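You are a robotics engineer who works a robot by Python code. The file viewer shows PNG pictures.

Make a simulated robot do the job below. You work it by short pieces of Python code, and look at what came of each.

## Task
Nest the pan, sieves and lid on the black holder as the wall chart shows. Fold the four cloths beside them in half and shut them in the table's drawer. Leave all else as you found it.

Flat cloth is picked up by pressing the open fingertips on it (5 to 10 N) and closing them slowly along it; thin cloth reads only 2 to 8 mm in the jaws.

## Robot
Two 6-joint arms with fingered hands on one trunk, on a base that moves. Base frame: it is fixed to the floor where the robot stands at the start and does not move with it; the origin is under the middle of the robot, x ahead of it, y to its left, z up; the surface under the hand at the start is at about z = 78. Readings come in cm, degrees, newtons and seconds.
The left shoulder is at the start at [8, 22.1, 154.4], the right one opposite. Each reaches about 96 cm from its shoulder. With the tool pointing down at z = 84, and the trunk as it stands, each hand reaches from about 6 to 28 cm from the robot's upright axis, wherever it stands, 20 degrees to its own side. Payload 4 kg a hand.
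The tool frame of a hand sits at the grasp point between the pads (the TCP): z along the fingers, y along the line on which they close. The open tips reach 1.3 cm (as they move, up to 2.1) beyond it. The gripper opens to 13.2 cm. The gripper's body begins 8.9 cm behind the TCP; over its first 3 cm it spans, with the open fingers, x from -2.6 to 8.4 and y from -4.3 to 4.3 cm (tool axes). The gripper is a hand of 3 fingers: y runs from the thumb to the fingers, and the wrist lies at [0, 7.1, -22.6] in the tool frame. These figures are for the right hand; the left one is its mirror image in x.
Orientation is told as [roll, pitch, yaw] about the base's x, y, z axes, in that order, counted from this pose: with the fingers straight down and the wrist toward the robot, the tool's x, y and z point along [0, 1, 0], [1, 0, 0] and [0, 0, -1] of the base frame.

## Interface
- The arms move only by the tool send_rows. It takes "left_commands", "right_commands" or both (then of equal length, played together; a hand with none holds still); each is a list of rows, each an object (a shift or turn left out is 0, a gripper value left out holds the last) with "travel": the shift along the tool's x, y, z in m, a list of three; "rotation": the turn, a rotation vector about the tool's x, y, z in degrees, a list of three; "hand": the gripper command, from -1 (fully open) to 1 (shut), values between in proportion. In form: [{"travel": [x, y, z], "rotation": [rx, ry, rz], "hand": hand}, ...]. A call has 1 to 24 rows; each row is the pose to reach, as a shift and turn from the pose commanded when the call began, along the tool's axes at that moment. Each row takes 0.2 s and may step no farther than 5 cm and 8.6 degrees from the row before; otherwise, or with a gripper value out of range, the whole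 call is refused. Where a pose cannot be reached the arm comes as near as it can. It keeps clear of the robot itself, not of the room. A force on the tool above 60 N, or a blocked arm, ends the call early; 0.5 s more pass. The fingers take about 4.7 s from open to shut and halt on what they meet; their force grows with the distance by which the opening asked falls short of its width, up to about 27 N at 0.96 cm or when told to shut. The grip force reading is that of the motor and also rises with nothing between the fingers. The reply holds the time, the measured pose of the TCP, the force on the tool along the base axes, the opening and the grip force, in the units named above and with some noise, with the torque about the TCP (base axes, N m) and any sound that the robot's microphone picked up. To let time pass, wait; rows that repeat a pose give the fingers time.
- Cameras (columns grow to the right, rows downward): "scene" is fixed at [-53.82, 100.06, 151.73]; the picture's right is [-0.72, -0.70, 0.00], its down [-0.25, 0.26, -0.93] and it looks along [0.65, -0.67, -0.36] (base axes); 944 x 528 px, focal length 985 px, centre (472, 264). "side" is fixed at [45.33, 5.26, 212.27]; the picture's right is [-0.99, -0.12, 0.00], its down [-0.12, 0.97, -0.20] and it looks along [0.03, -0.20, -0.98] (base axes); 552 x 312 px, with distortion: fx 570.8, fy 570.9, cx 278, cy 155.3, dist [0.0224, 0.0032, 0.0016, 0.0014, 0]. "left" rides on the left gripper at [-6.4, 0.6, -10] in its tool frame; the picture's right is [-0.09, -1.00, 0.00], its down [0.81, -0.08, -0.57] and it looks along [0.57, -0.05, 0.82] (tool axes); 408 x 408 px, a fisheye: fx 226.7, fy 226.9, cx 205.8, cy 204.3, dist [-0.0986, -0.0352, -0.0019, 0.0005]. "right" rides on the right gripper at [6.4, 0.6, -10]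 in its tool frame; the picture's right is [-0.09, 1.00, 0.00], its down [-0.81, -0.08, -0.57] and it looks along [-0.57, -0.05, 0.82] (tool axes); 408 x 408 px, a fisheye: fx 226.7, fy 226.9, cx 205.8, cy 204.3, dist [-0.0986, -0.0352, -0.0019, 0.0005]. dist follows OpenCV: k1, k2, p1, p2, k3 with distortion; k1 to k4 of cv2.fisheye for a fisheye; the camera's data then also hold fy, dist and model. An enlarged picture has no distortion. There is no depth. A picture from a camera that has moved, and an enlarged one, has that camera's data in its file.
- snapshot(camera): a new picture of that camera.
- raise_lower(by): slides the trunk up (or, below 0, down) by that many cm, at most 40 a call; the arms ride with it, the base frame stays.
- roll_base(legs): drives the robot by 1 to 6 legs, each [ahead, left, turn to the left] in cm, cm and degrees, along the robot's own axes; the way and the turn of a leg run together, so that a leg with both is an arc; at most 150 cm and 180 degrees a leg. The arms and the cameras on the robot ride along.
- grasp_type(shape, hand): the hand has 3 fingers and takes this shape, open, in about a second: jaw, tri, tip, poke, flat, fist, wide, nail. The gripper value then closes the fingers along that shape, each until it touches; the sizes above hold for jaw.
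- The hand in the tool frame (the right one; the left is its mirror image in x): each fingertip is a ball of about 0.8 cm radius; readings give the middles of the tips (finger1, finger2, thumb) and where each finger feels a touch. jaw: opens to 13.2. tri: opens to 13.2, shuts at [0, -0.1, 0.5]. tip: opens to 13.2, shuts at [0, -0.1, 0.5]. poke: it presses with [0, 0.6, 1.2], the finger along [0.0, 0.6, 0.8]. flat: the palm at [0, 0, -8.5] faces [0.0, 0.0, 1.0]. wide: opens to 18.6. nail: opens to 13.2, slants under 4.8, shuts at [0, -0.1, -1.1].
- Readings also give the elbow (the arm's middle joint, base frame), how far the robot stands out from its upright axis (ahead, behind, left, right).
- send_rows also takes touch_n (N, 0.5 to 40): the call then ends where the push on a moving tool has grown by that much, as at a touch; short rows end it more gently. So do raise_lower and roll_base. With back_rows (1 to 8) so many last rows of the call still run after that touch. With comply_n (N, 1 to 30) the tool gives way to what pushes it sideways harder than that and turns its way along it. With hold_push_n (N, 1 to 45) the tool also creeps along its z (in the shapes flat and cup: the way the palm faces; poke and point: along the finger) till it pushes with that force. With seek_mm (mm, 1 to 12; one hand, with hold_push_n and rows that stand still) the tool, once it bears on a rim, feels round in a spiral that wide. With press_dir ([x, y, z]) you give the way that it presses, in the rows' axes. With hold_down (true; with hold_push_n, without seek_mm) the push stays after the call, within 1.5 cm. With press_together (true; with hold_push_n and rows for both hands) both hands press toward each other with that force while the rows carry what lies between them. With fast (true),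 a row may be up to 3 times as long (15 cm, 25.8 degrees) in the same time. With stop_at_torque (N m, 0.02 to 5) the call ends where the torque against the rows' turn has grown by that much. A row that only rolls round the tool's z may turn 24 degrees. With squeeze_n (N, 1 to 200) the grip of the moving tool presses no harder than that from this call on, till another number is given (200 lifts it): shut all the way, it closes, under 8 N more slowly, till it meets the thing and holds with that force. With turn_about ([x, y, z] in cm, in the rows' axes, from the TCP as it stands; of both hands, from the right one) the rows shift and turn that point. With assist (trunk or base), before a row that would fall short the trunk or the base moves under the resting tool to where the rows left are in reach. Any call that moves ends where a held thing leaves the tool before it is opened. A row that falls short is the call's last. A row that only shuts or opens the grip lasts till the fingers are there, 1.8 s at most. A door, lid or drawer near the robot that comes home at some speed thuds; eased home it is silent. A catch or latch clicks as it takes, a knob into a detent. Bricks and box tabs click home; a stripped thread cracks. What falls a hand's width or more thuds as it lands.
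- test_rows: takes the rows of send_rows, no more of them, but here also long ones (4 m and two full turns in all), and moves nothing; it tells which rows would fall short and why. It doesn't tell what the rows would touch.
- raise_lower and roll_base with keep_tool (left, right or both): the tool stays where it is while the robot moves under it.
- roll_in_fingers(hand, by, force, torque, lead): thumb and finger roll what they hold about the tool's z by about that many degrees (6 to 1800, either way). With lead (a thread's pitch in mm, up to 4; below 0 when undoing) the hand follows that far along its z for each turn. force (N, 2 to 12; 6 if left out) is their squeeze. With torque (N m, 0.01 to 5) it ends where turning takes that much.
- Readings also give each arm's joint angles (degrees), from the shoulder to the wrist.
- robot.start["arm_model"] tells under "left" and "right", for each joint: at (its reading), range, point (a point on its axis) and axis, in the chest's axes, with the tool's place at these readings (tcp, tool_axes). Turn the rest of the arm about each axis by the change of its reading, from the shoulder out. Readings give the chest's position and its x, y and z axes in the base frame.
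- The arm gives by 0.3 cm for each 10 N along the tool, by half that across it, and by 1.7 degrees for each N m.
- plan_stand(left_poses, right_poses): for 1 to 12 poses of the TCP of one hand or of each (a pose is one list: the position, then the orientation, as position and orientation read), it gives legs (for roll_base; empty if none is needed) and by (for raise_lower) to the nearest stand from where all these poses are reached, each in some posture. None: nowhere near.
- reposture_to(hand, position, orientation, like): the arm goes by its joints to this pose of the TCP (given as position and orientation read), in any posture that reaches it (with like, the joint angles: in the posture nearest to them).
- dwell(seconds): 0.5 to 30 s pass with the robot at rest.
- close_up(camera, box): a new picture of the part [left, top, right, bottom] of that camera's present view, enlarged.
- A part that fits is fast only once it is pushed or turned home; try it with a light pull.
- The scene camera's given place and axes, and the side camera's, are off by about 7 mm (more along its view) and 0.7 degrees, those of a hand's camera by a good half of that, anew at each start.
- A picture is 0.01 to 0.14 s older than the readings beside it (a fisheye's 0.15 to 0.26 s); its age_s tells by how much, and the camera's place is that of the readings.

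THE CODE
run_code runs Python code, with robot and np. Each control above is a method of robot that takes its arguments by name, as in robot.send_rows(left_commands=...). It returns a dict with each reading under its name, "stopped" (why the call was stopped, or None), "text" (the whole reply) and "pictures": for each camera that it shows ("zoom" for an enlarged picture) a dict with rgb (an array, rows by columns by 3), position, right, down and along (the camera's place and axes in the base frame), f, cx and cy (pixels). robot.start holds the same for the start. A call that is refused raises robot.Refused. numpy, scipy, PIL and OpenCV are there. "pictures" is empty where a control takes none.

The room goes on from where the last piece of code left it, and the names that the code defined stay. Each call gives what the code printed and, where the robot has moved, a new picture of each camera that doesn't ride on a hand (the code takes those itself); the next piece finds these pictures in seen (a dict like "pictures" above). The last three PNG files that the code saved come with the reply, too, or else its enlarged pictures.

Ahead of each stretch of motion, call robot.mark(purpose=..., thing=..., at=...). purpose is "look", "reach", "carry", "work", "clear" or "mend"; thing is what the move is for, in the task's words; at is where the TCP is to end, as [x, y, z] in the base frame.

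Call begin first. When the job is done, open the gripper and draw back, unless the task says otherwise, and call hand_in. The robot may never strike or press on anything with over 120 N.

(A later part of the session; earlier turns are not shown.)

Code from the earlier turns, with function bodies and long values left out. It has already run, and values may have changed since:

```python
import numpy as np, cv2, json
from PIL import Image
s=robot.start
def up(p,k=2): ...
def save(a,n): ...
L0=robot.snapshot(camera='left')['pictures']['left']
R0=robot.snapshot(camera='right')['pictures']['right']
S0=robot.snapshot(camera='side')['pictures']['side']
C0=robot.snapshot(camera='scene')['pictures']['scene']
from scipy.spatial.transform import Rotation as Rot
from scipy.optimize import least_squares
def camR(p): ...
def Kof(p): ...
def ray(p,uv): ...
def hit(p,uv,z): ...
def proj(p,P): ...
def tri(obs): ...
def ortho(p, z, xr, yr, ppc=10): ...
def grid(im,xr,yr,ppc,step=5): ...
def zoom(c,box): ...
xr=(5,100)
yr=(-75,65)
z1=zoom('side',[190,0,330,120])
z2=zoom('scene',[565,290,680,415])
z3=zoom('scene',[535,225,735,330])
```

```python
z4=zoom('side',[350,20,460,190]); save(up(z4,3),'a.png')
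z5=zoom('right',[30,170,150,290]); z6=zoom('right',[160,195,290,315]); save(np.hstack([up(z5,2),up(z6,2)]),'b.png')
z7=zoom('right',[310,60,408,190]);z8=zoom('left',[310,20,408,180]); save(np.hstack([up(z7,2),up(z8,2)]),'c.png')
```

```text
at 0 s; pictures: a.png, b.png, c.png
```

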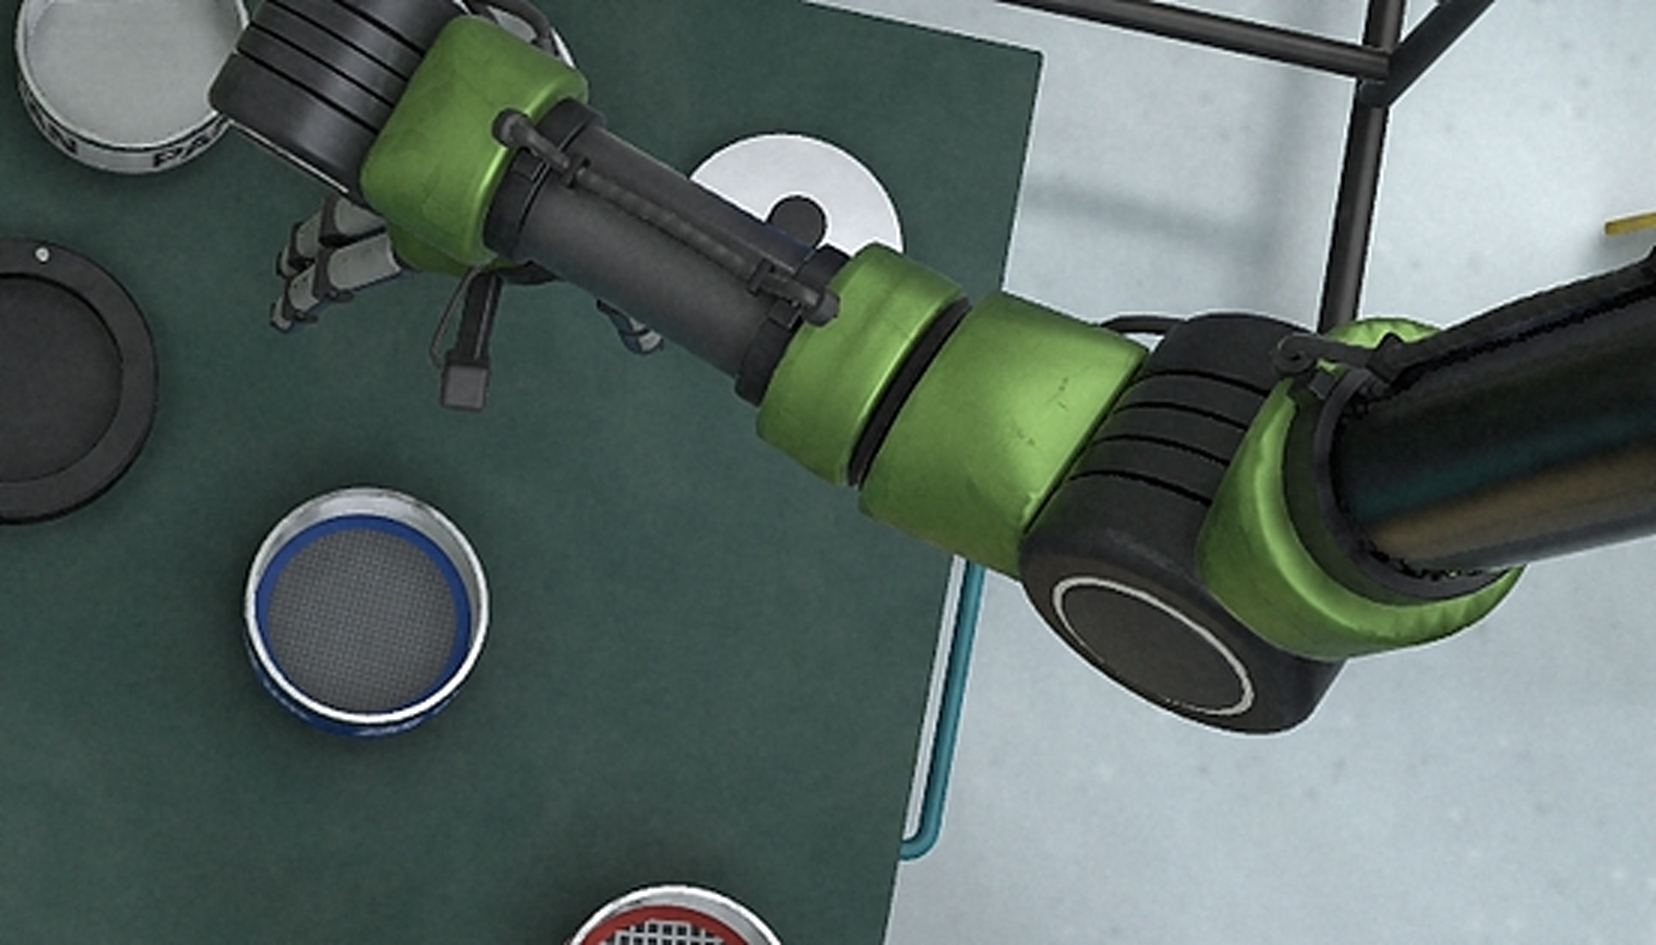

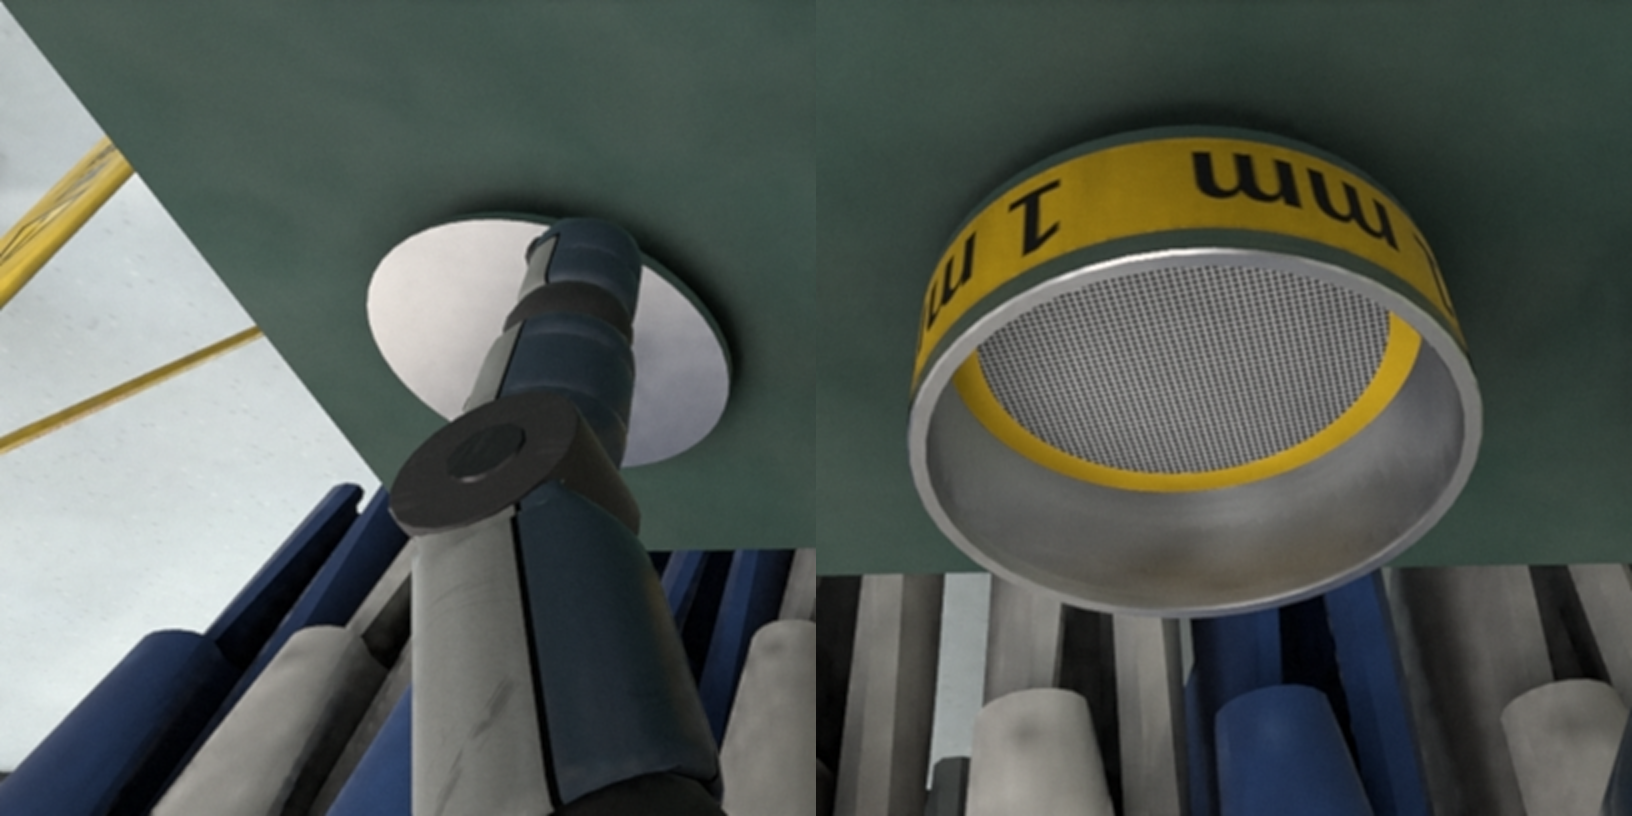

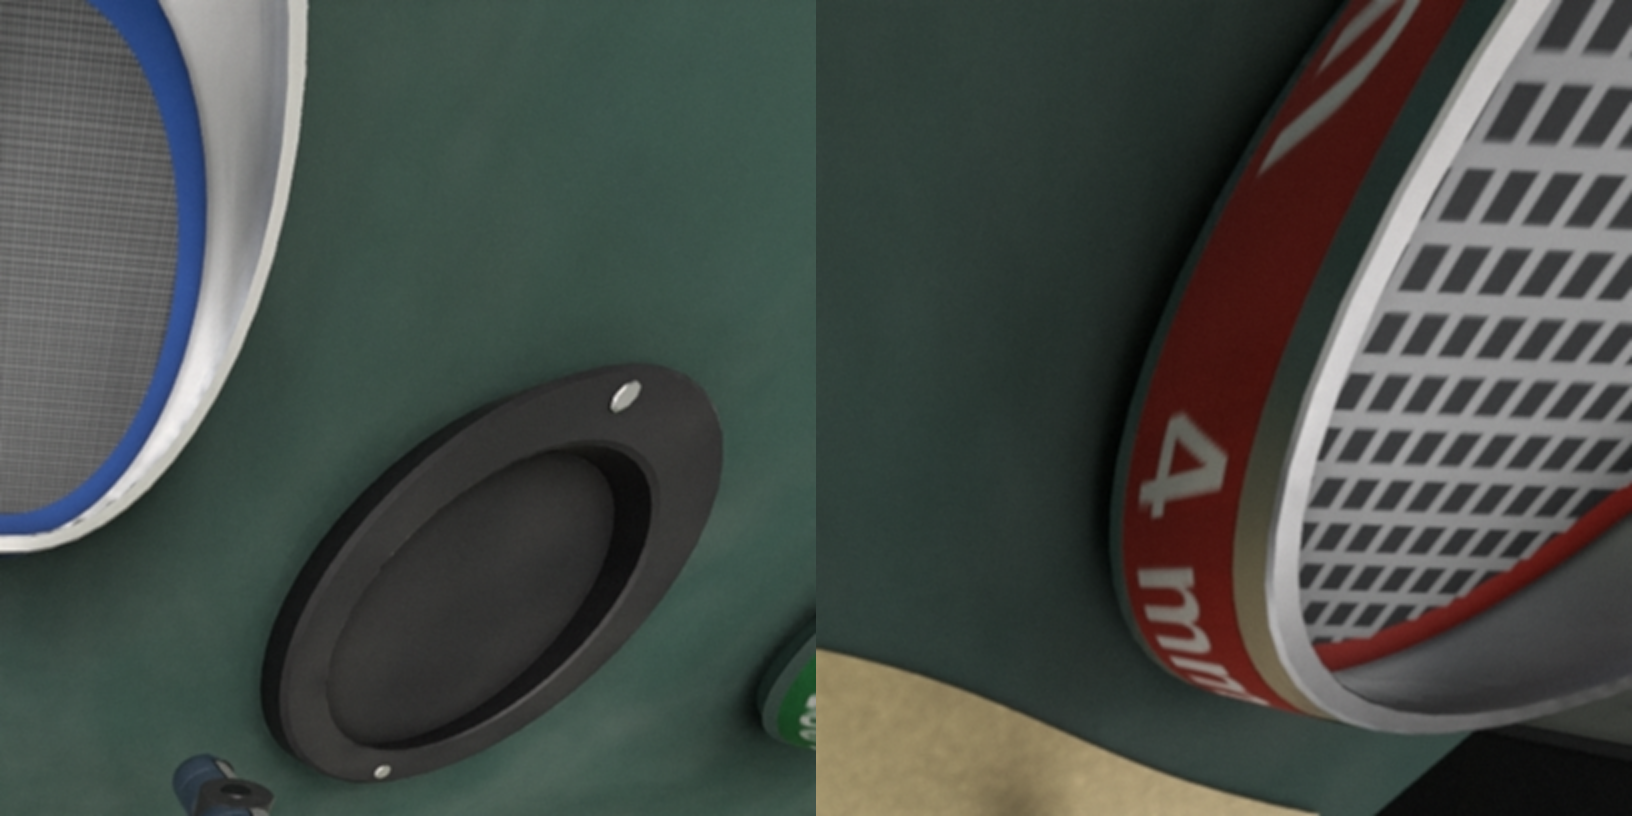

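```python
AM=robot.start['arm_model']
R00=np.array([[0,1,0],[1,0,0],[0,0,-1.]]).T
def Rof(rpy): return Rot.from_euler('xyz',rpy,degrees=True).as_matrix()@R00
def rpyof(R): return Rot.from_matrix(R@R00.T).as_euler('xyz',degrees=True)
def rodr(a,t):
    K=np.array([[0,-a[2],a[1]],[a[2],0,-a[0]],[-a[1],a[0],0]]);return np.eye(3)+np.sin(t)*K+(1-np.cos(t))*K@K
JI=[0,1,3,4,5,6]
def fk(h,q,full=False):
    m=AM[h];R=np.eye(3);t=np.zeros(3);pts=[];axs=[]
    for i in JI:
        a=np.array(m['axis'][i]);a=a/np.linalg.norm(a);p=np.array(m['point'][i])
        pts.append(R@p+t);axs.append(R@a)
        Ri=rodr(a,np.radians(q[i]-m['at'][i]))
        t=R@(p-Ri@p)+t;R=R@Ri
    P=R@np.array(m['tcp'])+t;Rt=R@np.array(m['tool_axes']).T
    return (P,Rt,np.array(pts),np.array(axs)) if full else (P,Rt)
def ik(h,P,R,q0,it=60):
    q=np.array(q0,float)
    for _ in range(it):
        p,r,pts,axs=fk(h,q,True)
        e=np.r_[P-p,30*Rot.from_matrix(R@r.T).as_rotvec()]
        if np.linalg.norm(e)<.01:break
        J=np.vstack([np.cross(axs,p-pts).T,30*axs.T])
        dq=J.T@np.linalg.solve(J@J.T+1.0*np.eye(6),e)
        dq*=min(1,.3/np.abs(dq).max())
        q[JI]+=np.degrees(dq)
    rg=np.array(AM[h]['range'])[JI]
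    mar=np.minimum(q[JI]-rg[:,0],rg[:,1]-q[JI])
    return q,np.linalg.norm(e),mar.min()
def tochest(P,R,base):
    # base=(x,y,heading,chest z)
    Rb=Rot.from_euler('z',base[2],degrees=True).as_matrix()
    return Rb.T@(np.array(P,float)-np.array([base[0],base[1],base[3]])),Rb.T@R
def ikw(h,P,rpy,base,q0):
    p,r=tochest(P,Rof(rpy),base);return ik(h,p,r,q0)
items={'pan':(52.5,-53.8),'125':(64.7,-20.1),'250':(39.4,-29.3),'500':(75.4,-40.2),'1':(36.5,-52.5),'2':(68.3,-55.5),'4':(24.8,-13.9),'lid':(22,-49.5),'holder':(55.8,-38.2)}
np.set_printoptions(precision=2,suppress=True,linewidth=200)
qr=np.array(s['right_joint angles']);ql=np.array(s['left_joint angles'])
for cz in (154.4,144,134):
  print('chest',cz)
  for n,(x,y) in list(items.items())+[('top',(55.8,-38.2))]:
    out=[]
    for sg in (1,-1):
        q=qr.copy();o=[]
        for yaw in range(0,181,15):
            q,e,m=ikw('right',(x,y,108 if n=='top' else 81),(0,0,sg*yaw),(0,0,0,cz),q)
            o.append('%4d'%m if e<.1 else '   x')
        out.append(o)
    print('%7s'%n,''.join(out[1][::-1][:-1]),'|',''.join(out[0]))
```

```text
chest 154.4
    pan  -10   1   x   x   x   x   x   x   x   x   x   x |    x   x   x   x   x   x  10  -8 -15 -17 -54-100-120
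    125   -7  -5   2   x   x   x   x   x   x   x   x   x |    x   x   x   x   x   x   x   x   x   x  10  -4  -7
    250   20  45  54  50  40  30  22  15  10   6   3   2 |    3   5   9  14  20  28  37  47  54  50  27  -3 -36
    500    x   x   x   x   x   x   x   x   x   x   x   x |    x   x   x   x   x   x   x   x   x   x   x   x   x
      1   52  50  41  33  26  20  16  14  13  12  13  14 |   17  21  27  34  43  52  61  43  18 -11 -41 -63 -81
      2    x   x   x   x   x   x   x   x   x   x   x   x |    x   x   x   x   x   x   x   x   x   x   x   x   x
      4  -71 -40   7  32  34  36  39  33  24  17  11   7 |    4   2   2   3   5   9  15  21  29  38  37  35  33
    lid   31  31  27  20  13   8   4   2   2   3   6  10 |   15  22  30  40  50  51  44  19 -14 -45 -68 -84 -97
 holder  -31 -28 -24 -17  -7   x   x   x   x   x   x   x |    x   x   x   x   x   1 -13 -21 -26 -30 -32 -32 -64
    top   11  26  25  17   9   1  -6 -14 -20 -26 -29 -30 |  -28 -23 -17 -10  -2   5  13  21  28  19   3 -11 -27
chest 144
    pan  -45 -41 -36 -30 -22 -13   0   x   x   x   x   x |    x  10 -10 -20 -28 -34 -40 -44 -47 -48 -48 -68 -95
    125  -11  12  33  51  47  39  32  24   x   x   x   x |    x   x   x   x   x  18  31  37  45  53  38  18  -4
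    250   13  34  40  36  26  17   8   0  -6 -11 -14 -16 |  -15 -12  -7  -1   6  14  24  34  41  39  19  -4 -29
    500    x   x   x   x   x   x   x   x   x   x   x   x |    x   x   x   x   x   x   x   x   x   x   x   x   x
      1   45  36  26  17   9   2  -3  -7 -10 -11 -10  -7 |   -2   3  11  19  28  38  47  32  11 -10 -32 -52 -68
      2    x   x   x   x   x   x   x   x   x   x   x   x |    x   x   x   x   x   x   x   x   x   x   x   x   x
      4  -59 -32   3  26  27  28  29  20  11   3  -3  -8 |  -12 -14 -15 -13 -10  -5   0   8  16  26  28  27  26
    lid   31  23  13   5  -2  -8 -12 -15 -16 -14 -11  -6 |    0   8  17  27  37  38  34  12 -12 -36 -57 -73 -86
 holder   19  38  47  39  30  22  15   9   5   2   1   1 |    2   3   7  12  18  26  34  43  47  29   9 -13 -35
    top    7  16  11   5  -1  -8 -16 -24 -32 -38 -43 -44 |  -41 -35 -28 -20 -12  -5   2   8  14  14   1 -11 -23
chest 134
    pan   33  35  27  19  11   4  -2  -7 -10 -12 -12 -11 |   -8  -3   2   9  17  25  33  37  21   3 -14 -32 -49
    125  -10   8  25  40  33  25  17  10   3  -1  -4  -6 |   -6  -6  -5  -2   2   8  15  23  31  39  30  12  -5
    250    9  22  24  23  13   4  -4 -12 -20 -26 -30 -32 |  -31 -27 -22 -14  -6   1  11  21  24  23  13  -5 -25
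    500   15  30  13   x   x   x   x   x   x   x   x   x |    x   x   x   x   x   x   x   x  14  30  15  -8 -31
      1   31  23  14   5  -3 -11 -18 -23 -27 -28 -26 -22 |  -16  -9  -1   7  16  25  33  25   8 -10 -28 -44 -59
      2   34  28   x   x   x   x   x   x   x   x   x   x |    x   x   x   x   x   x   x  26  36  15  -6 -28 -50
      4  -51 -27   0   8   9  11  12   7  -1 -10 -17 -23 |  -28 -31 -31 -29 -25 -20 -13  -4   4  13  11  10   9
    lid   20  10   1  -7 -15 -22 -28 -32 -32 -30 -26 -20 |  -12  -4   4  14  23  22  20   8 -11 -31 -48 -63 -75
 holder   14  30  34  25  17   9   1  -6 -12 -16 -19 -19 |  -18 -14  -9  -2   4  13  21  29  37  22   5 -12 -30
    top    4   3   0  -4 -10 -16 -23 -31 -39 -47 -54 -56 |  -51 -43 -35 -27 -20 -13  -7  -1   2   5   0 -10 -20
at 0 s; pictures: none, as the robot has not moved
```

```python
from scipy.ndimage import map_coordinates, gaussian_filter
CAL={c:np.zeros(6) for c in('scene','side','left','right')}
def cor(p,cal=None):
    c=(cal or CAL)[p['cam']]
    U,_,Vt=np.linalg.svd(camR(p));R=U@Vt
    R2=Rot.from_rotvec(np.radians(c[:3])).as_matrix()@R
    q=dict(p);q['position']=np.array(p['position'],float)+R.T@c[3:];q['right'],q['down'],q['along']=R2
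    return q
def snap(c):
    p=dict(robot.snapshot(camera=c)['pictures'][c]);p['cam']=c;return p
def zoom(c,box):
    p=dict(robot.close_up(camera=c,box=[int(round(b)) for b in box])['pictures']['zoom']);p['cam']=c;return p
SZ={'scene':(944,528),'side':(552,312),'left':(408,408),'right':(408,408)}
def zoomat(p,P,half):
    u,v=proj(cor(p),P)[0];W,H=SZ[p['cam']]
    hx,hy=(half,half) if np.isscalar(half) else half
    u=np.clip(u,hx,W-hx);v=np.clip(v,hy,H-hy)
    return zoom(p['cam'],[u-hx,v-hy,u+hx,v+hy])
S0['cam']='side';C0['cam']='scene';L0['cam']='left';R0['cam']='right'
def circ(c,z,r,th): return np.c_[c[0]+r*np.cos(th),c[1]+r*np.sin(th),np.full(len(th),z)]
def edges(p,c,z,r,th,w=8,sign=-1,feat=None,minG=4,sg=1.0):
    # sign -1: bright inside -> dark outside (in the circle's plane)
    q=cor(p);im=p['rgb'].astype(float);g=gaussian_filter(im.mean(2) if feat is None else feat(im),sg)
    a=proj(q,circ(c,z,r,th));b=proj(q,circ(c,z,r,th+.01));o=proj(q,circ(c,z,r+.1,th))
    t=b-a;t/=np.linalg.norm(t,axis=1,keepdims=True);n=np.c_[t[:,1],-t[:,0]];n*=np.sign(((o-a)*n).sum(1))[:,None]
    ss=np.arange(-w,w+.01,.25);out=[]
    for ai,ni in zip(a,n):
        P=ai+ss[:,None]*ni
        if P.min()<1 or P[:,0].max()>g.shape[1]-2 or P[:,1].max()>g.shape[0]-2: continue
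        v=map_coordinates(g,[P[:,1],P[:,0]],order=1);d=sign*np.gradient(v,ss);d=np.convolve(d,np.ones(5)/5,'same')
        k=d.argmax()
        if d[k]>minG and 2<k<len(ss)-3: out.append(P[k])
    return np.array(out).reshape(-1,2)
def cres(q,d,c,z,r):
    o=q['position'];X=o+d*((z-o[2])/d[:,2])[:,None];th=np.arctan2(X[:,1]-c[1],X[:,0]-c[0])
    P=circ(c,z,r,th);T=np.c_[-np.sin(th),np.cos(th),0*th];n=np.cross(P-o,T);n/=np.linalg.norm(n,axis=1,keepdims=True)
    return (n*d).sum(1)
def fitc(p,uv,c,z,r,freer=True):
    q=cor(p);d=ray(q,uv)
    f=lambda x:cres(q,d,x[:2],z,x[2] if freer else r)*p['f']
    o=least_squares(f,[c[0],c[1],r],loss='cauchy',f_scale=1.);return o.x,np.median(np.abs(o.fun))
def draw(p,circs=(),pts=(),k=2):
    im=up(p,k).copy();q=cor(p)
    for c,z,r in circs:
        for u in proj(q,circ(c,z,r,np.linspace(0,2*np.pi,90))): 
            if np.abs(u).max()<5000: cv2.circle(im,tuple(int(round(x)) for x in (u+.5)*k-.5),1,(255,0,255),-1)
    for u in pts: cv2.circle(im,tuple(int(round(x)) for x in (np.array(u)+.5)*k-.5),2,(0,255,255),-1)
    return im
TH=np.linspace(0,2*np.pi,90,endpoint=False)
ZS={};ims=[];RIM={}
for n in ['pan','125','250','500','2','4']:
    c=np.array(items[n]);p=zoomat(S0,[*c,82.3],28);ZS[n]=p;r=5.15
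    for w in (25,10,5):
        uv=edges(p,c,82.3,r,TH,w=w);x,m=fitc(p,uv,c,82.3,r);c=x[:2];r=x[2]
    print(n,x,m,len(uv));RIM[n]=(p,uv,c);ims.append(draw(p,[(c,82.3,r)],uv,1)[:312])
save(np.vstack([np.hstack(ims[:3]),np.hstack(ims[3:])]),'a.png')
```

```text
pan [ 52.3  -53.32   5.12] 0.23962898690487294 79
125 [ 64.41 -19.94   5.12] 0.24852319085917296 90
250 [ 39.32 -29.11   5.1 ] 0.008583245363046835 90
500 [ 75.24 -39.82   5.15] 0.242799080988395 90
2 [ 68.23 -55.17   5.13] 0.24412010604428214 63
4 [ 24.77 -13.67   5.09] 0.23626620365254863 90
at 0 s; pictures: a.png
```

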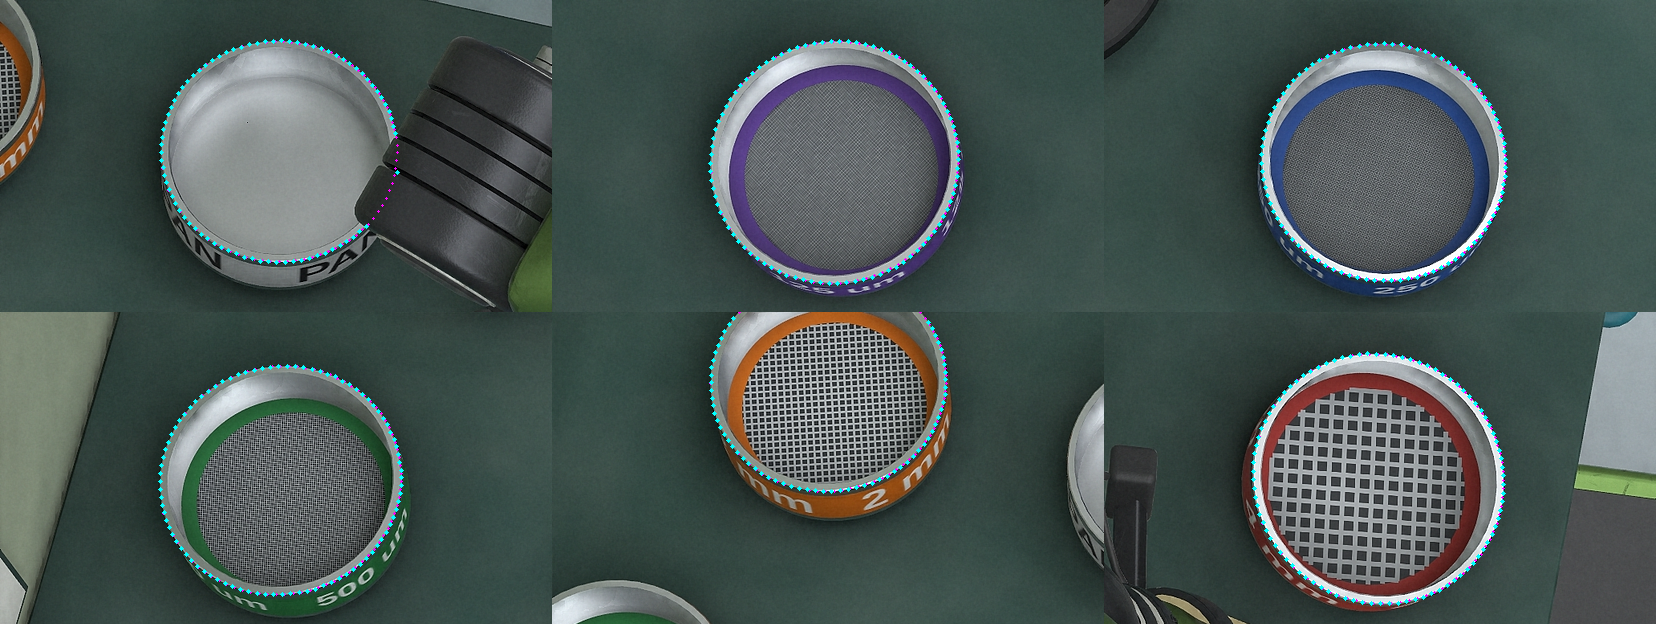

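```python
OBS=[]  # (picture, circle name, uv)
for n,(p,uv,c) in RIM.items(): OBS.append((p,n,uv))
def rimfit(p,c,z,r=5.1,ws=(20,8,4),th=TH,freer=False,**k):
    c=np.array(c,float)
    for w in ws:
        uv=edges(p,c,z,r,th,w=w,**k);x,m=fitc(p,uv,c,z,r,freer);c=x[:2];r=x[2] if freer else r
    q=cor(p);res=cres(q,ray(q,uv),c,z,r)*p['f']
    return c,r,uv[np.abs(res)<1.5],m
ims=[];tmp={}
ini={'125':(65.8,-21.3),'250':(40.3,-30),'4':(25.3,-14.5),'1':(37.5,-53.5),'pan':(53.5,-54.5),'2':(69.8,-57)}
far=np.radians(np.linspace(-50-105,-50+105,60))
for n,c in ini.items():
    p=zoomat(C0,[*c,81.3],(79,44))
    c,r,uv,m=rimfit(p,c,82.5,ws=(25,12,5,4),th=far,freer=True);print(n,c,r,m,len(uv));tmp[n]=(p,uv)
    ims.append(draw(p,[(c,82.5,r)],uv,1)[60:460,200:750])
save(np.vstack([np.hstack(ims[:3]),np.hstack(ims[3:])]),'a.png')
ims=[]
for key,p,c in [('250',R0,(39.3,-29.1)),('1',z6,(36.5,-52.5)),('4',L0,(24.7,-13.7))]:
    if 'cam' not in p: p['cam']='right'
    c,r,uv,m=rimfit(p,c,82.5,ws=(20,12,5,3),freer=True);print(key,c,r,m,len(uv));tmp[key+'h']=(p,uv)
    ims.append(draw(p,[(c,82.5,r)],uv,1.5))
save(np.hstack(ims),'b.png')
```

```text
125 [ 65.05 -20.13] 5.205817280382887 0.743999024457766 46
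250 [ 39.42 -29.02] 4.983800029116139 0.7254694306280095 40
4 [ 23.94 -13.  ] 5.167018192577581 0.6871208094182398 42
1 [ 37.75 -52.72] 5.17756780060307 0.48492594172713877 48
pan [ 52.89 -53.94] 5.188520675233972 0.5400483036337228 35
2 [ 70.03 -56.42] 4.994975034503452 0.7019886258198632 7
250 [ 37.91 -29.7 ] 4.771157277877933 0.06621519321454065 56
1 [ 36.64 -51.39] 4.761206268061887 0.4779943255024701 84
numpy/_core/fromnumeric.py:3860: RuntimeWarning: Mean of empty slice.
  return _methods._mean(a, axis=axis, dtype=dtype,
numpy/_core/_methods.py:144: RuntimeWarning: invalid value encountered in scalar divide
  ret = ret.dtype.type(ret / rcount)
4 [  1.66 -44.94] 43.09204775196713 nan 0
at 0 s; pictures: a.png, b.png
```

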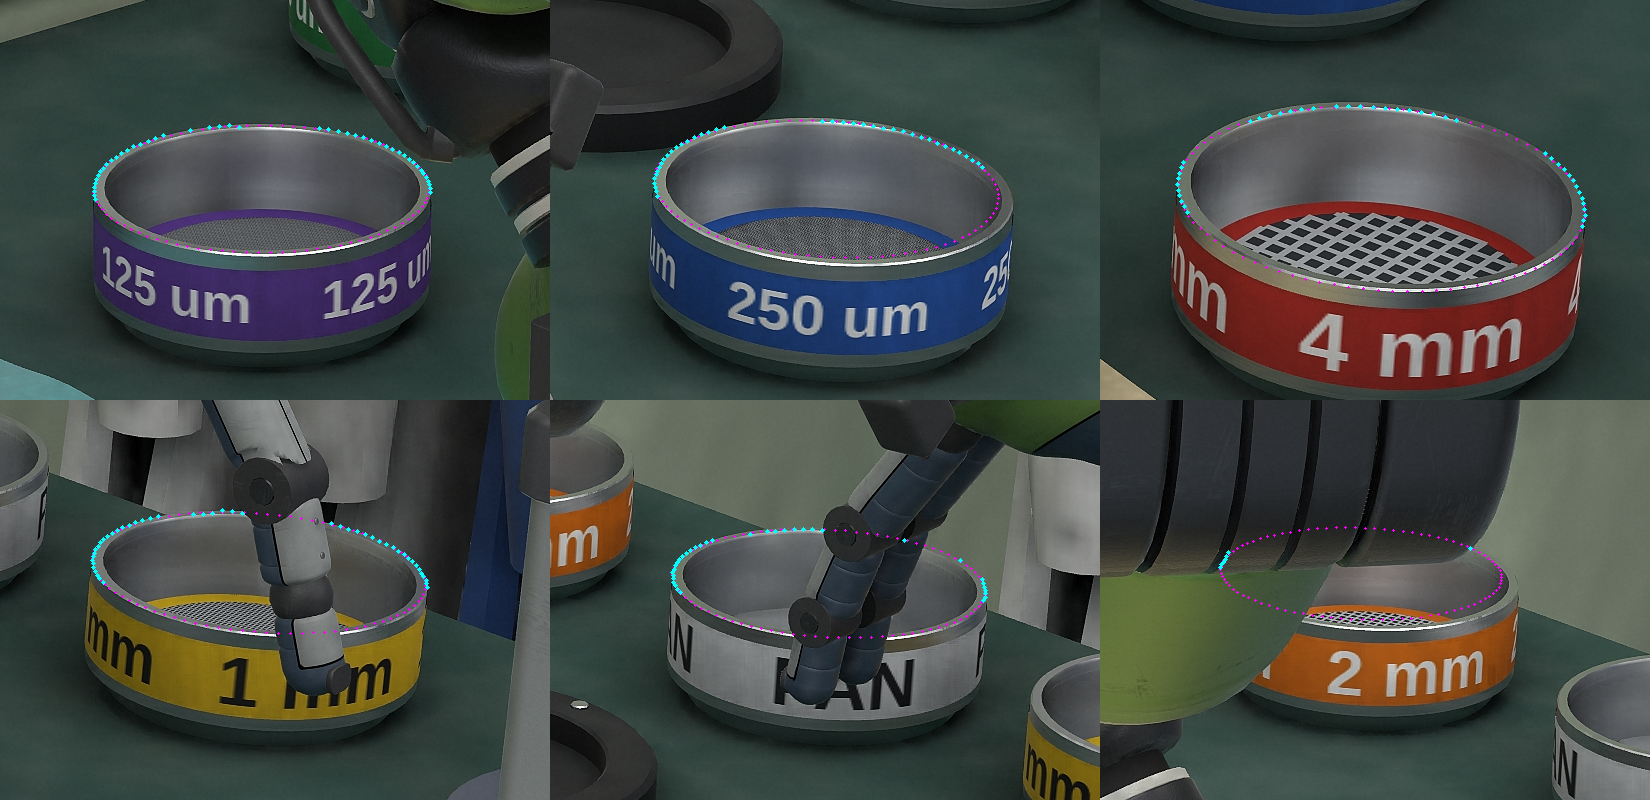

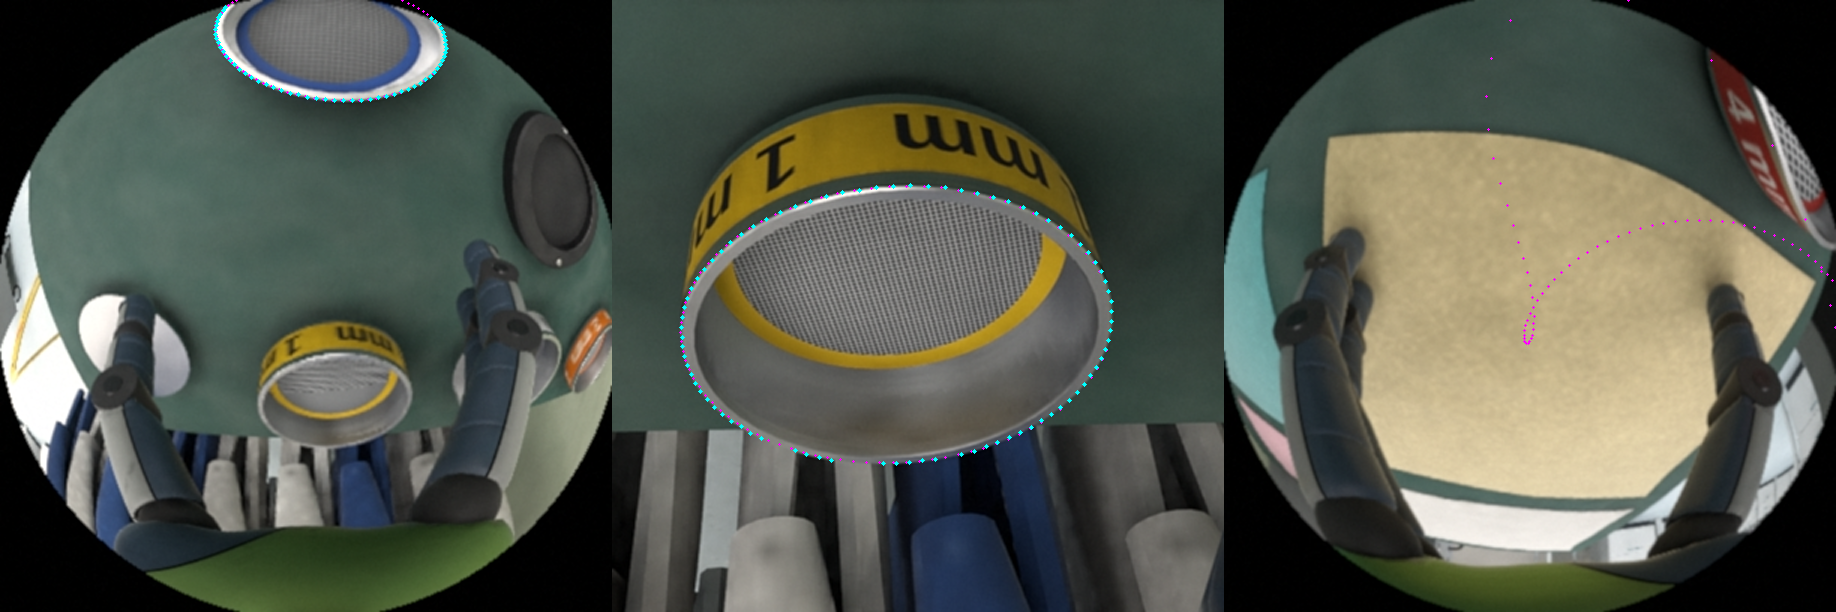

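```python
OBS.append((tmp['250h'][0],'250',tmp['250h'][1]));OBS.append((tmp['1h'][0],'1',tmp['1h'][1]))
for n in ['125','1','pan']: OBS.append((tmp[n][0],n,tmp[n][1]))
def zoompix(p,uv,fac=6):
    W,H=SZ[p['cam']];hx,hy=W/fac/2,H/fac/2
    u=np.clip(uv[0],hx,W-hx);v=np.clip(uv[1],hy,H-hy)
    z=zoom(p['cam'],[u-hx,v-hy,u+hx,v+hy])
    return z,proj(z,np.array(p['position'])+100*ray(p,uv))[0]
def tile(z,uv,half=50,k=3,lab='',mark=None):
    im=cv2.copyMakeBorder(z['rgb'],half,half,half,half,cv2.BORDER_CONSTANT)
    u,v=int(round(uv[0])),int(round(uv[1]))
    u=int(np.clip(u,0,z['rgb'].shape[1]));v=int(np.clip(v,0,z['rgb'].shape[0]))
    t=cv2.resize(im[v:v+2*half,u:u+2*half],None,fx=k,fy=k,interpolation=cv2.INTER_CUBIC)
    m=uv if mark is None else mark
    cv2.drawMarker(t,(int(round((m[0]-u+half+.5)*k-.5)),int(round((m[1]-v+half+.5)*k-.5))),(255,0,255),cv2.MARKER_CROSS,12,1)
    cv2.putText(t,lab,(3,14),0,.5,(255,255,0),1);return t
def sheet(ts,n=6):
    while len(ts)%n: ts=ts+[ts[0]*0]
    return np.vstack([np.hstack(ts[i:i+n]) for i in range(0,len(ts),n)])
def corner(z,uv,w=12):
    g=gaussian_filter(z['rgb'].astype(np.float32).mean(2),1.)
    return cv2.cornerSubPix(g,np.array([[uv]],np.float32),(w,w),(-1,-1),(3,50,.01))[0,0].astype(float)
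def blob(z,uv,w=16):
    g=z['rgb'].astype(float).mean(2);u,v=int(round(uv[0])),int(round(uv[1]));u0=max(0,u-w);v0=max(0,v-w)
    a=g[v0:v+w+1,u0:u+w+1];m=a>(a.max()+np.median(a))/2
    n,l=cv2.connectedComponents(m.astype(np.uint8));m=l==l.flat[a.argmax()]
    yy,xx=np.nonzero(m);return np.array([xx.mean()+u0,yy.mean()+v0])
PT=[];ts=[]
lst=[('teal_fr',S0,(499/3,560/3)),('teal_fr',C0,(791/2,610/2)),('teal_nr',S0,(812/3,628/3)),('teal_nr',L0,(57/2,225/2)),('teal_fl',S0,(421/3,878/3)),('teal_fl',C0,(558/2,688/2)),
('tan_nr',S0,(1191/3,727/3)),('tan_nr',C0,(1241/2,853/2)),('tan_nr',L0,(787/2,376/2)),('tan_fr',L0,(140/2,184/2)),('tan_fr',C0,(1022/2,724/2)),('tan_nl',C0,(970/2,972/2)),('tan_nl',L0,(562/2,662/2)),
('pink_fr',S0,(407/3,931/3)),('pink_fr',C0,(517/2,702/2)),('tab_nr',S0,(1331/3,88/3)),
('scr_r',S0,(789/3,198/3)),('scr_r',C0,(584,278)),('scr_r',R0,((1561-816)/2,349/2)),('scr_l',S0,(757/3,328/3)),('scr_l',R0,((1569-816)/2,174/2))]
for n,p,uv in lst:
    z,u=zoompix(p,np.array(uv)-.3)
    u2=blob(z,u) if n.startswith('scr') else corner(z,u)
    PT.append((z,n,u2));ts.append(tile(z,u,45,3,n+' '+p['cam'],u2))
save(sheet(ts),'a.png')
```

```text
at 0 s; pictures: a.png
```

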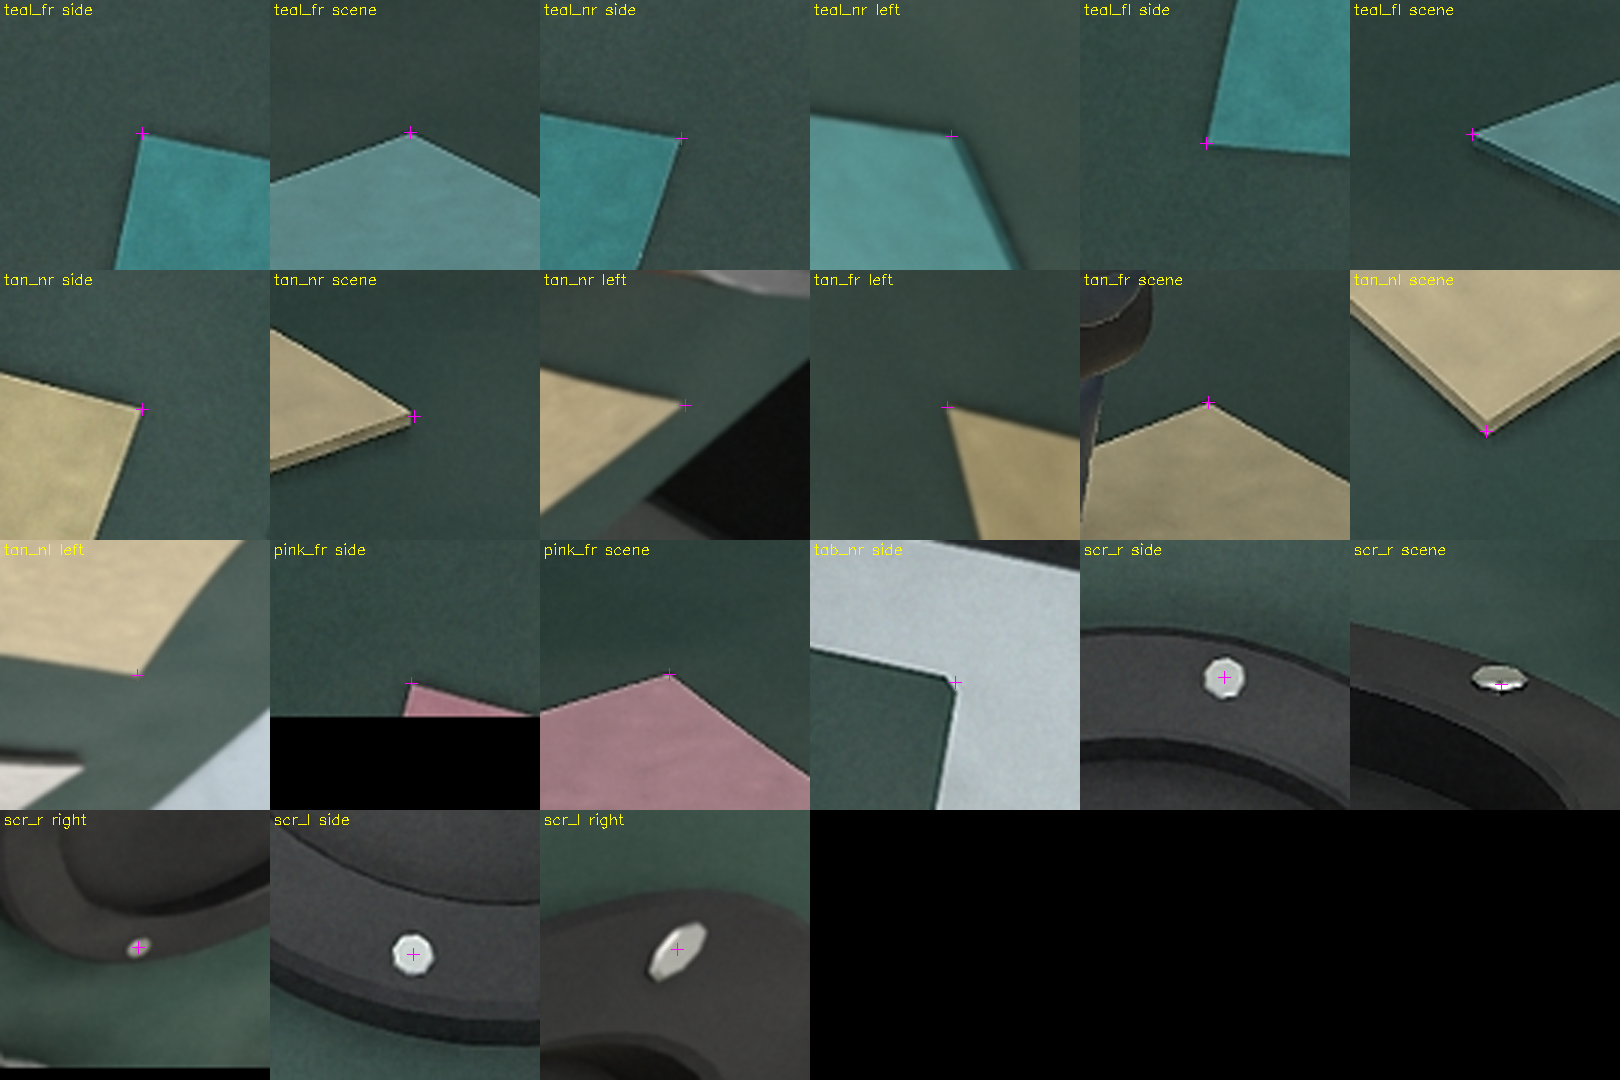

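```python
def pose(r,h): return np.array(r[h+'_position'],float),Rof(r[h+'_orientation'])
def tips(r,h):
    P,R=pose(r,h);return P+np.array(r[h+'_fingertips'])@R.T
z2['cam']='scene';z3['cam']='scene'
KN=[(z2,tips(s,'left')[2],np.array([349,719])/1.5,.15),(z3,tips(s,'right')[2],np.array([1143,516])/1.5,.15),(z3,tips(s,'right')[0],np.array([624,368])/1.5,.15),(z3,tips(s,'right')[1],np.array([680,345])/1.5,.15)]
for z,P,uv,sg in KN: print(proj(z,P)*1.5,uv*1.5)
PT=[(z,n,(u+np.array([0,-4]) if (n=='tan_nl' and z['cam']=='scene') else u+np.array([-.5,-2]) if (n=='scr_r' and z['cam']=='scene') else u)) for z,n,u in PT if n!='tab_nr']
EST={'c':{n:np.array(items[n],float) for n in ['pan','125','250','500','1','2','4']},'p':{},'zr':81.6,'R':5.13,'zc':77.5,'zs':79.3}
def BA(verbose=True):
    cams=list(CAL);cn=sorted({o[1] for o in OBS});pn=sorted({o[1] for o in PT})
    for z,n,u in PT:
        if n not in EST['p']: EST['p'][n]=hit(cor(z),u,EST['zs'] if n.startswith('scr') else EST['zc'])[0,:2]
    x0=np.r_[np.concatenate([CAL[c] for c in cams]),EST['zr'],EST['R'],EST['zc'],EST['zs'],np.concatenate([EST['c'][n] for n in cn]),np.concatenate([EST['p'][n] for n in pn])]
    def camray(p,uv): 
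        q=dict(p);q['right'],q['down'],q['along']=np.eye(3);return ray(q,uv)
    cr=[camray(p,uv) for p,n,uv in OBS];pr=[camray(p,uv)[0] for p,n,uv in PT];kr=[camray(p,uv)[0] for p,P,uv,sg in KN]
    SG={'side':.0003,'scene':.0003,'left':.002,'right':.002}
    def f(x,rep=False):
        cal={c:x[6*i:6*i+6] for i,c in enumerate(cams)};zr,R,zc,zs=x[24:28];k=28
        C={n:x[k+2*i:k+2*i+2] for i,n in enumerate(cn)};k+=2*len(cn);Pp={n:x[k+2*i:k+2*i+2] for i,n in enumerate(pn)}
        r=[]
        for c in cams:
            a,t=(.5,.55) if c in('scene','side') else (.3,.3);r+=[cal[c][:3]/a,cal[c][3:]/t]
        for (p,n,uv),d in zip(OBS,cr):
            q=cor(p,cal);e=cres(q,d@camR(q),C[n],zr,R);r.append(e/SG[p['cam']]*np.sqrt(5/len(e)))
            if rep: print('circ',p['cam'],n,'%.3f cm'%(np.sqrt((e**2).mean())*np.linalg.norm(q['position']-[*C[n],zr])))
        for (p,n,uv),d in zip(PT,pr):
            q=cor(p,cal);v=np.r_[Pp[n],zs if n.startswith('scr') else zc]-q['position'];D=np.linalg.norm(v);e=np.cross(d@camR(q),v/D);r.append(e*D/np.hypot(SG[p['cam']]*D,.04))
            if rep: print('pt',p['cam'],n,'%.3f cm'%(np.linalg.norm(e)*D))
        for (p,P,uv,sg),d in zip(KN,kr):
            q=cor(p,cal);e=np.cross(d@camR(q),P-q['position']);r.append(e/sg)
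            if rep: print('kn',p['cam'],'%.3f cm'%np.linalg.norm(e))
        if 'ztab' in EST: r.append([(zc-EST['ztab']-.2)/.08])
        if rep:
            CAL.update({c:cal[c].copy() for c in cams});EST.update(zr=zr,R=R,zc=zc,zs=zs);EST['c'].update({n:v.copy() for n,v in C.items()});EST['p'].update({n:v.copy() for n,v in Pp.items()})
        return np.concatenate(r)
    o=least_squares(f,x0,loss='soft_l1',f_scale=2.)
    import io,contextlib
    b=io.StringIO()
    with contextlib.redirect_stdout(b): f(o.x,True)
    if verbose: print(' | '.join(b.getvalue().split('\n')))
    sd=np.sqrt(np.diag(np.linalg.inv(o.jac.T@o.jac)))
    print(CAL);print({k:round(float(EST[k]),2) for k in('zr','R','zc','zs')},sd[24:30]);print(EST['c']);print(EST['p']);print('holder',(EST['p']['scr_l']+EST['p']['scr_r'])/2)
BA()
```

```text
[[367.19 739.68]] [349. 719.]
[[1155.29  542.7 ]] [1143.  516.]
[[630.74 404.39]] [624. 368.]
[[682.17 378.85]] [680. 345.]
circ side pan 0.037 cm | circ side 125 0.035 cm | circ side 250 0.019 cm | circ side 500 0.019 cm | circ side 2 0.011 cm | circ side 4 0.010 cm | circ right 250 0.027 cm | circ right 1 0.042 cm | circ scene 125 0.172 cm | circ scene 1 1.058 cm | circ scene pan 1.216 cm | pt side teal_fr 0.011 cm | pt scene teal_fr 0.019 cm | pt side teal_nr 0.047 cm | pt left teal_nr 0.059 cm | pt side teal_fl 0.068 cm | pt scene teal_fl 1.213 cm | pt side tan_nr 0.158 cm | pt scene tan_nr 0.839 cm | pt left tan_nr 0.056 cm | pt left tan_fr 0.053 cm | pt scene tan_fr 0.480 cm | pt scene tan_nl 0.054 cm | pt left tan_nl 0.099 cm | pt side pink_fr 0.070 cm | pt scene pink_fr 1.422 cm | pt side scr_r 0.068 cm | pt scene scr_r 1.020 cm | pt right scr_r 0.104 cm | pt side scr_l 0.068 cm | pt right scr_l 0.114 cm | kn scene 0.945 cm | kn scene 0.686 cm | kn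 scene 0.290 cm | kn scene 0.496 cm | 
{'scene': array([ 1.96,  1.05, -2.3 ,  3.96, -5.97,  0.59]), 'side': array([ 0.16, -0.33,  0.9 , -0.28, -0.01, -1.94]), 'left': array([-0.27,  0.29, -0.09, -0.65,  0.84, -0.7 ]), 'right': array([ 0.22,  0.31,  0.33,  0.87,  0.48, -1.59])}
{'zr': 83.13, 'R': 5.15, 'zc': 79.83, 'zs': 80.08} [0.26 0.03 0.28 0.31 0.28 0.43]
{'pan': array([ 52.27, -53.03]), '125': array([ 63.89, -19.2 ]), '250': array([ 38.81, -28.89]), '500': array([ 75.09, -39.03]), '1': array([ 37.5 , -52.35]), '2': array([ 68.27, -54.57]), '4': array([ 23.89, -13.52])}
{'teal_fr': array([ 73.39, -10.64]), 'teal_nr': array([48.1 , -8.65]), 'teal_fl': array([75.12, 14.3 ]), 'tan_nr': array([17.88, -5.03]), 'tan_fr': array([42.89, -8.78]), 'tan_nl': array([21.78, 19.39]), 'pink_fr': array([75.25, 18.24]), 'scr_r': array([ 54.98, -43.52]), 'scr_l': array([ 56.  , -32.05])}
holder [ 55.49 -37.78]
at 0 s; pictures: none, as the robot has not moved
```

```python
for z,n,u in PT:
    print(n,z['cam'],z['along'],z['f'],z.get('fy'),z['cx'],z['cy'],z.get('model'),hit(z,u,79.2 if n.startswith('scr') else 77.6))
```

```text
teal_fr side [ 0.03 -0.2  -0.98] 3426.7 None 948.0 -26.7 None [[ 74.27 -11.75  77.6 ]]
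teal_fr scene [ 0.65 -0.67 -0.36] 5911.6 None 931.0 18.0 None [[ 76.73 -13.32  77.6 ]]
teal_nr side [ 0.03 -0.2  -0.98] 3426.7 None 323.9 -164.9 None [[48.93 -9.39 77.6 ]]
teal_nr left [-0.05  0.57 -0.82] 224.6 None 481.4 481.4 None [[48.68 -8.8  77.6 ]]
teal_fl side [ 0.03 -0.2  -0.98] 3432.8 None 1103.9 -625.9 None [[76.31 13.31 77.6 ]]
teal_fl scene [ 0.65 -0.67 -0.36] 5911.6 None 1633.0 -216.0 None [[78.51 12.38 77.6 ]]
tan_nr side [ 0.03 -0.2  -0.98] 3441.9 None -439.1 -363.8 None [[18.72 -5.44 77.6 ]]
tan_nr scene [ 0.65 -0.67 -0.36] 5911.6 None -419.0 -708.0 None [[18.92 -6.12 77.6 ]]
tan_nr left [-0.05  0.57 -0.82] 177.3 None 27.6 380.0 None [[15.28 -4.89 77.6 ]]
tan_fr left [-0.05  0.57 -0.82] 234.8 None 503.3 503.3 None [[43.1  -9.02 77.6 ]]
tan_fr scene [ 0.65 -0.67 -0.36] 5911.6 None 241.0 -324.0 None [[ 44.89 -10.65  77.6 ]]
tan_nl scene [ 0.65 -0.67 -0.36] 5911.6 None 397.0 -1056.0 None [[22.62 19.03 77.6 ]]
tan_nl left [-0.05  0.57 -0.82] 513.3 None -64.7 -231.0 None [[19.15 22.76 77.6 ]]
pink_fr side [ 0.03 -0.2  -0.98] 3435.8 None 1134.7 -626.4 None [[76.49 17.26 77.6 ]]
pink_fr scene [ 0.65 -0.67 -0.36] 5911.6 None 1753.0 -258.0 None [[78.69 16.41 77.6 ]]
scr_r side [ 0.03 -0.2  -0.98] 3423.7 None 365.9 692.9 None [[ 55.2  -44.05  79.2 ]]
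scr_r scene [ 0.65 -0.67 -0.36] 5911.6 None -197.0 180.0 None [[ 57.01 -45.99  79.2 ]]
scr_r right [-0.05 -0.57 -0.82] 187.5 None 5.7 401.9 None [[ 53.7  -43.61  79.2 ]]
scr_l side [ 0.03 -0.2  -0.98] 3426.7 None 432.0 435.1 None [[ 56.34 -32.64  79.2 ]]
scr_l right [-0.05 -0.57 -0.82] 246.1 None -119.9 527.5 None [[ 54.75 -32.46  79.2 ]]
at 0 s; pictures: none, as the robot has not moved
```

```python
_ls=least_squares
def least_squares(f,x0,**k):
    if len(x0)>20:
        o=_ls(f,x0,method='lm');print('lin cost',o.cost,o.status);x0=o.x
    return _ls(f,x0,**k)
for c in CAL: CAL[c]=np.zeros(6)
EST.update(zr=82.1,R=5.13,zc=78.2,zs=80.);EST['p']={}
BA()
```

```text
lin cost 19.32134302098927 2
circ side pan 0.016 cm | circ side 125 0.013 cm | circ side 250 0.014 cm | circ side 500 0.012 cm | circ side 2 0.011 cm | circ side 4 0.012 cm | circ right 250 0.019 cm | circ right 1 0.013 cm | circ scene 125 0.018 cm | circ scene 1 0.027 cm | circ scene pan 0.025 cm | pt side teal_fr 0.008 cm | pt scene teal_fr 0.022 cm | pt side teal_nr 0.007 cm | pt left teal_nr 0.009 cm | pt side teal_fl 0.010 cm | pt scene teal_fl 0.015 cm | pt side tan_nr 0.012 cm | pt scene tan_nr 0.043 cm | pt left tan_nr 0.024 cm | pt left tan_fr 0.007 cm | pt scene tan_fr 0.010 cm | pt scene tan_nl 0.003 cm | pt left tan_nl 0.011 cm | pt side pink_fr 0.013 cm | pt scene pink_fr 0.016 cm | pt side scr_r 0.006 cm | pt scene scr_r 0.054 cm | pt right scr_r 0.043 cm | pt side scr_l 0.010 cm | pt right scr_l 0.014 cm | kn scene 0.111 cm | kn scene 0.058 cm | kn scene 0.101 cm | kn scene 0.176 cm | 
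{'scene': array([ 0.6 , -0.  ,  0.51,  0.29, -0.77,  0.57]), 'side': array([ 0.25, -0.4 ,  0.7 , -0.14,  0.12, -0.51]), 'left': array([-0.09,  0.29,  0.03, -0.35, -0.18,  0.62]), 'right': array([ 0.03, -0.3 , -0.29,  0.28, -0.25, -0.72])}
{'zr': 81.96, 'R': 5.14, 'zc': 78.08, 'zs': 79.5} [0.15 0.02 0.15 0.17 0.17 0.27]
{'pan': array([ 51.78, -52.84]), '125': array([ 63.58, -19.19]), '250': array([ 38.48, -28.73]), '500': array([ 74.63, -38.98]), '1': array([ 37.06, -52.15]), '2': array([ 67.77, -54.47]), '4': array([ 23.64, -13.38])}
{'teal_fr': array([ 73.17, -10.73]), 'teal_nr': array([47.86, -8.68]), 'teal_fl': array([74.93, 14.28]), 'tan_nr': array([17.57, -5.07]), 'tan_fr': array([42.71, -8.87]), 'tan_nl': array([21.11, 19.81]), 'pink_fr': array([75.08, 18.22]), 'scr_r': array([ 54.51, -43.25]), 'scr_l': array([ 55.53, -31.86])}
holder [ 55.02 -37.55]
at 0 s; pictures: none, as the robot has not moved
```

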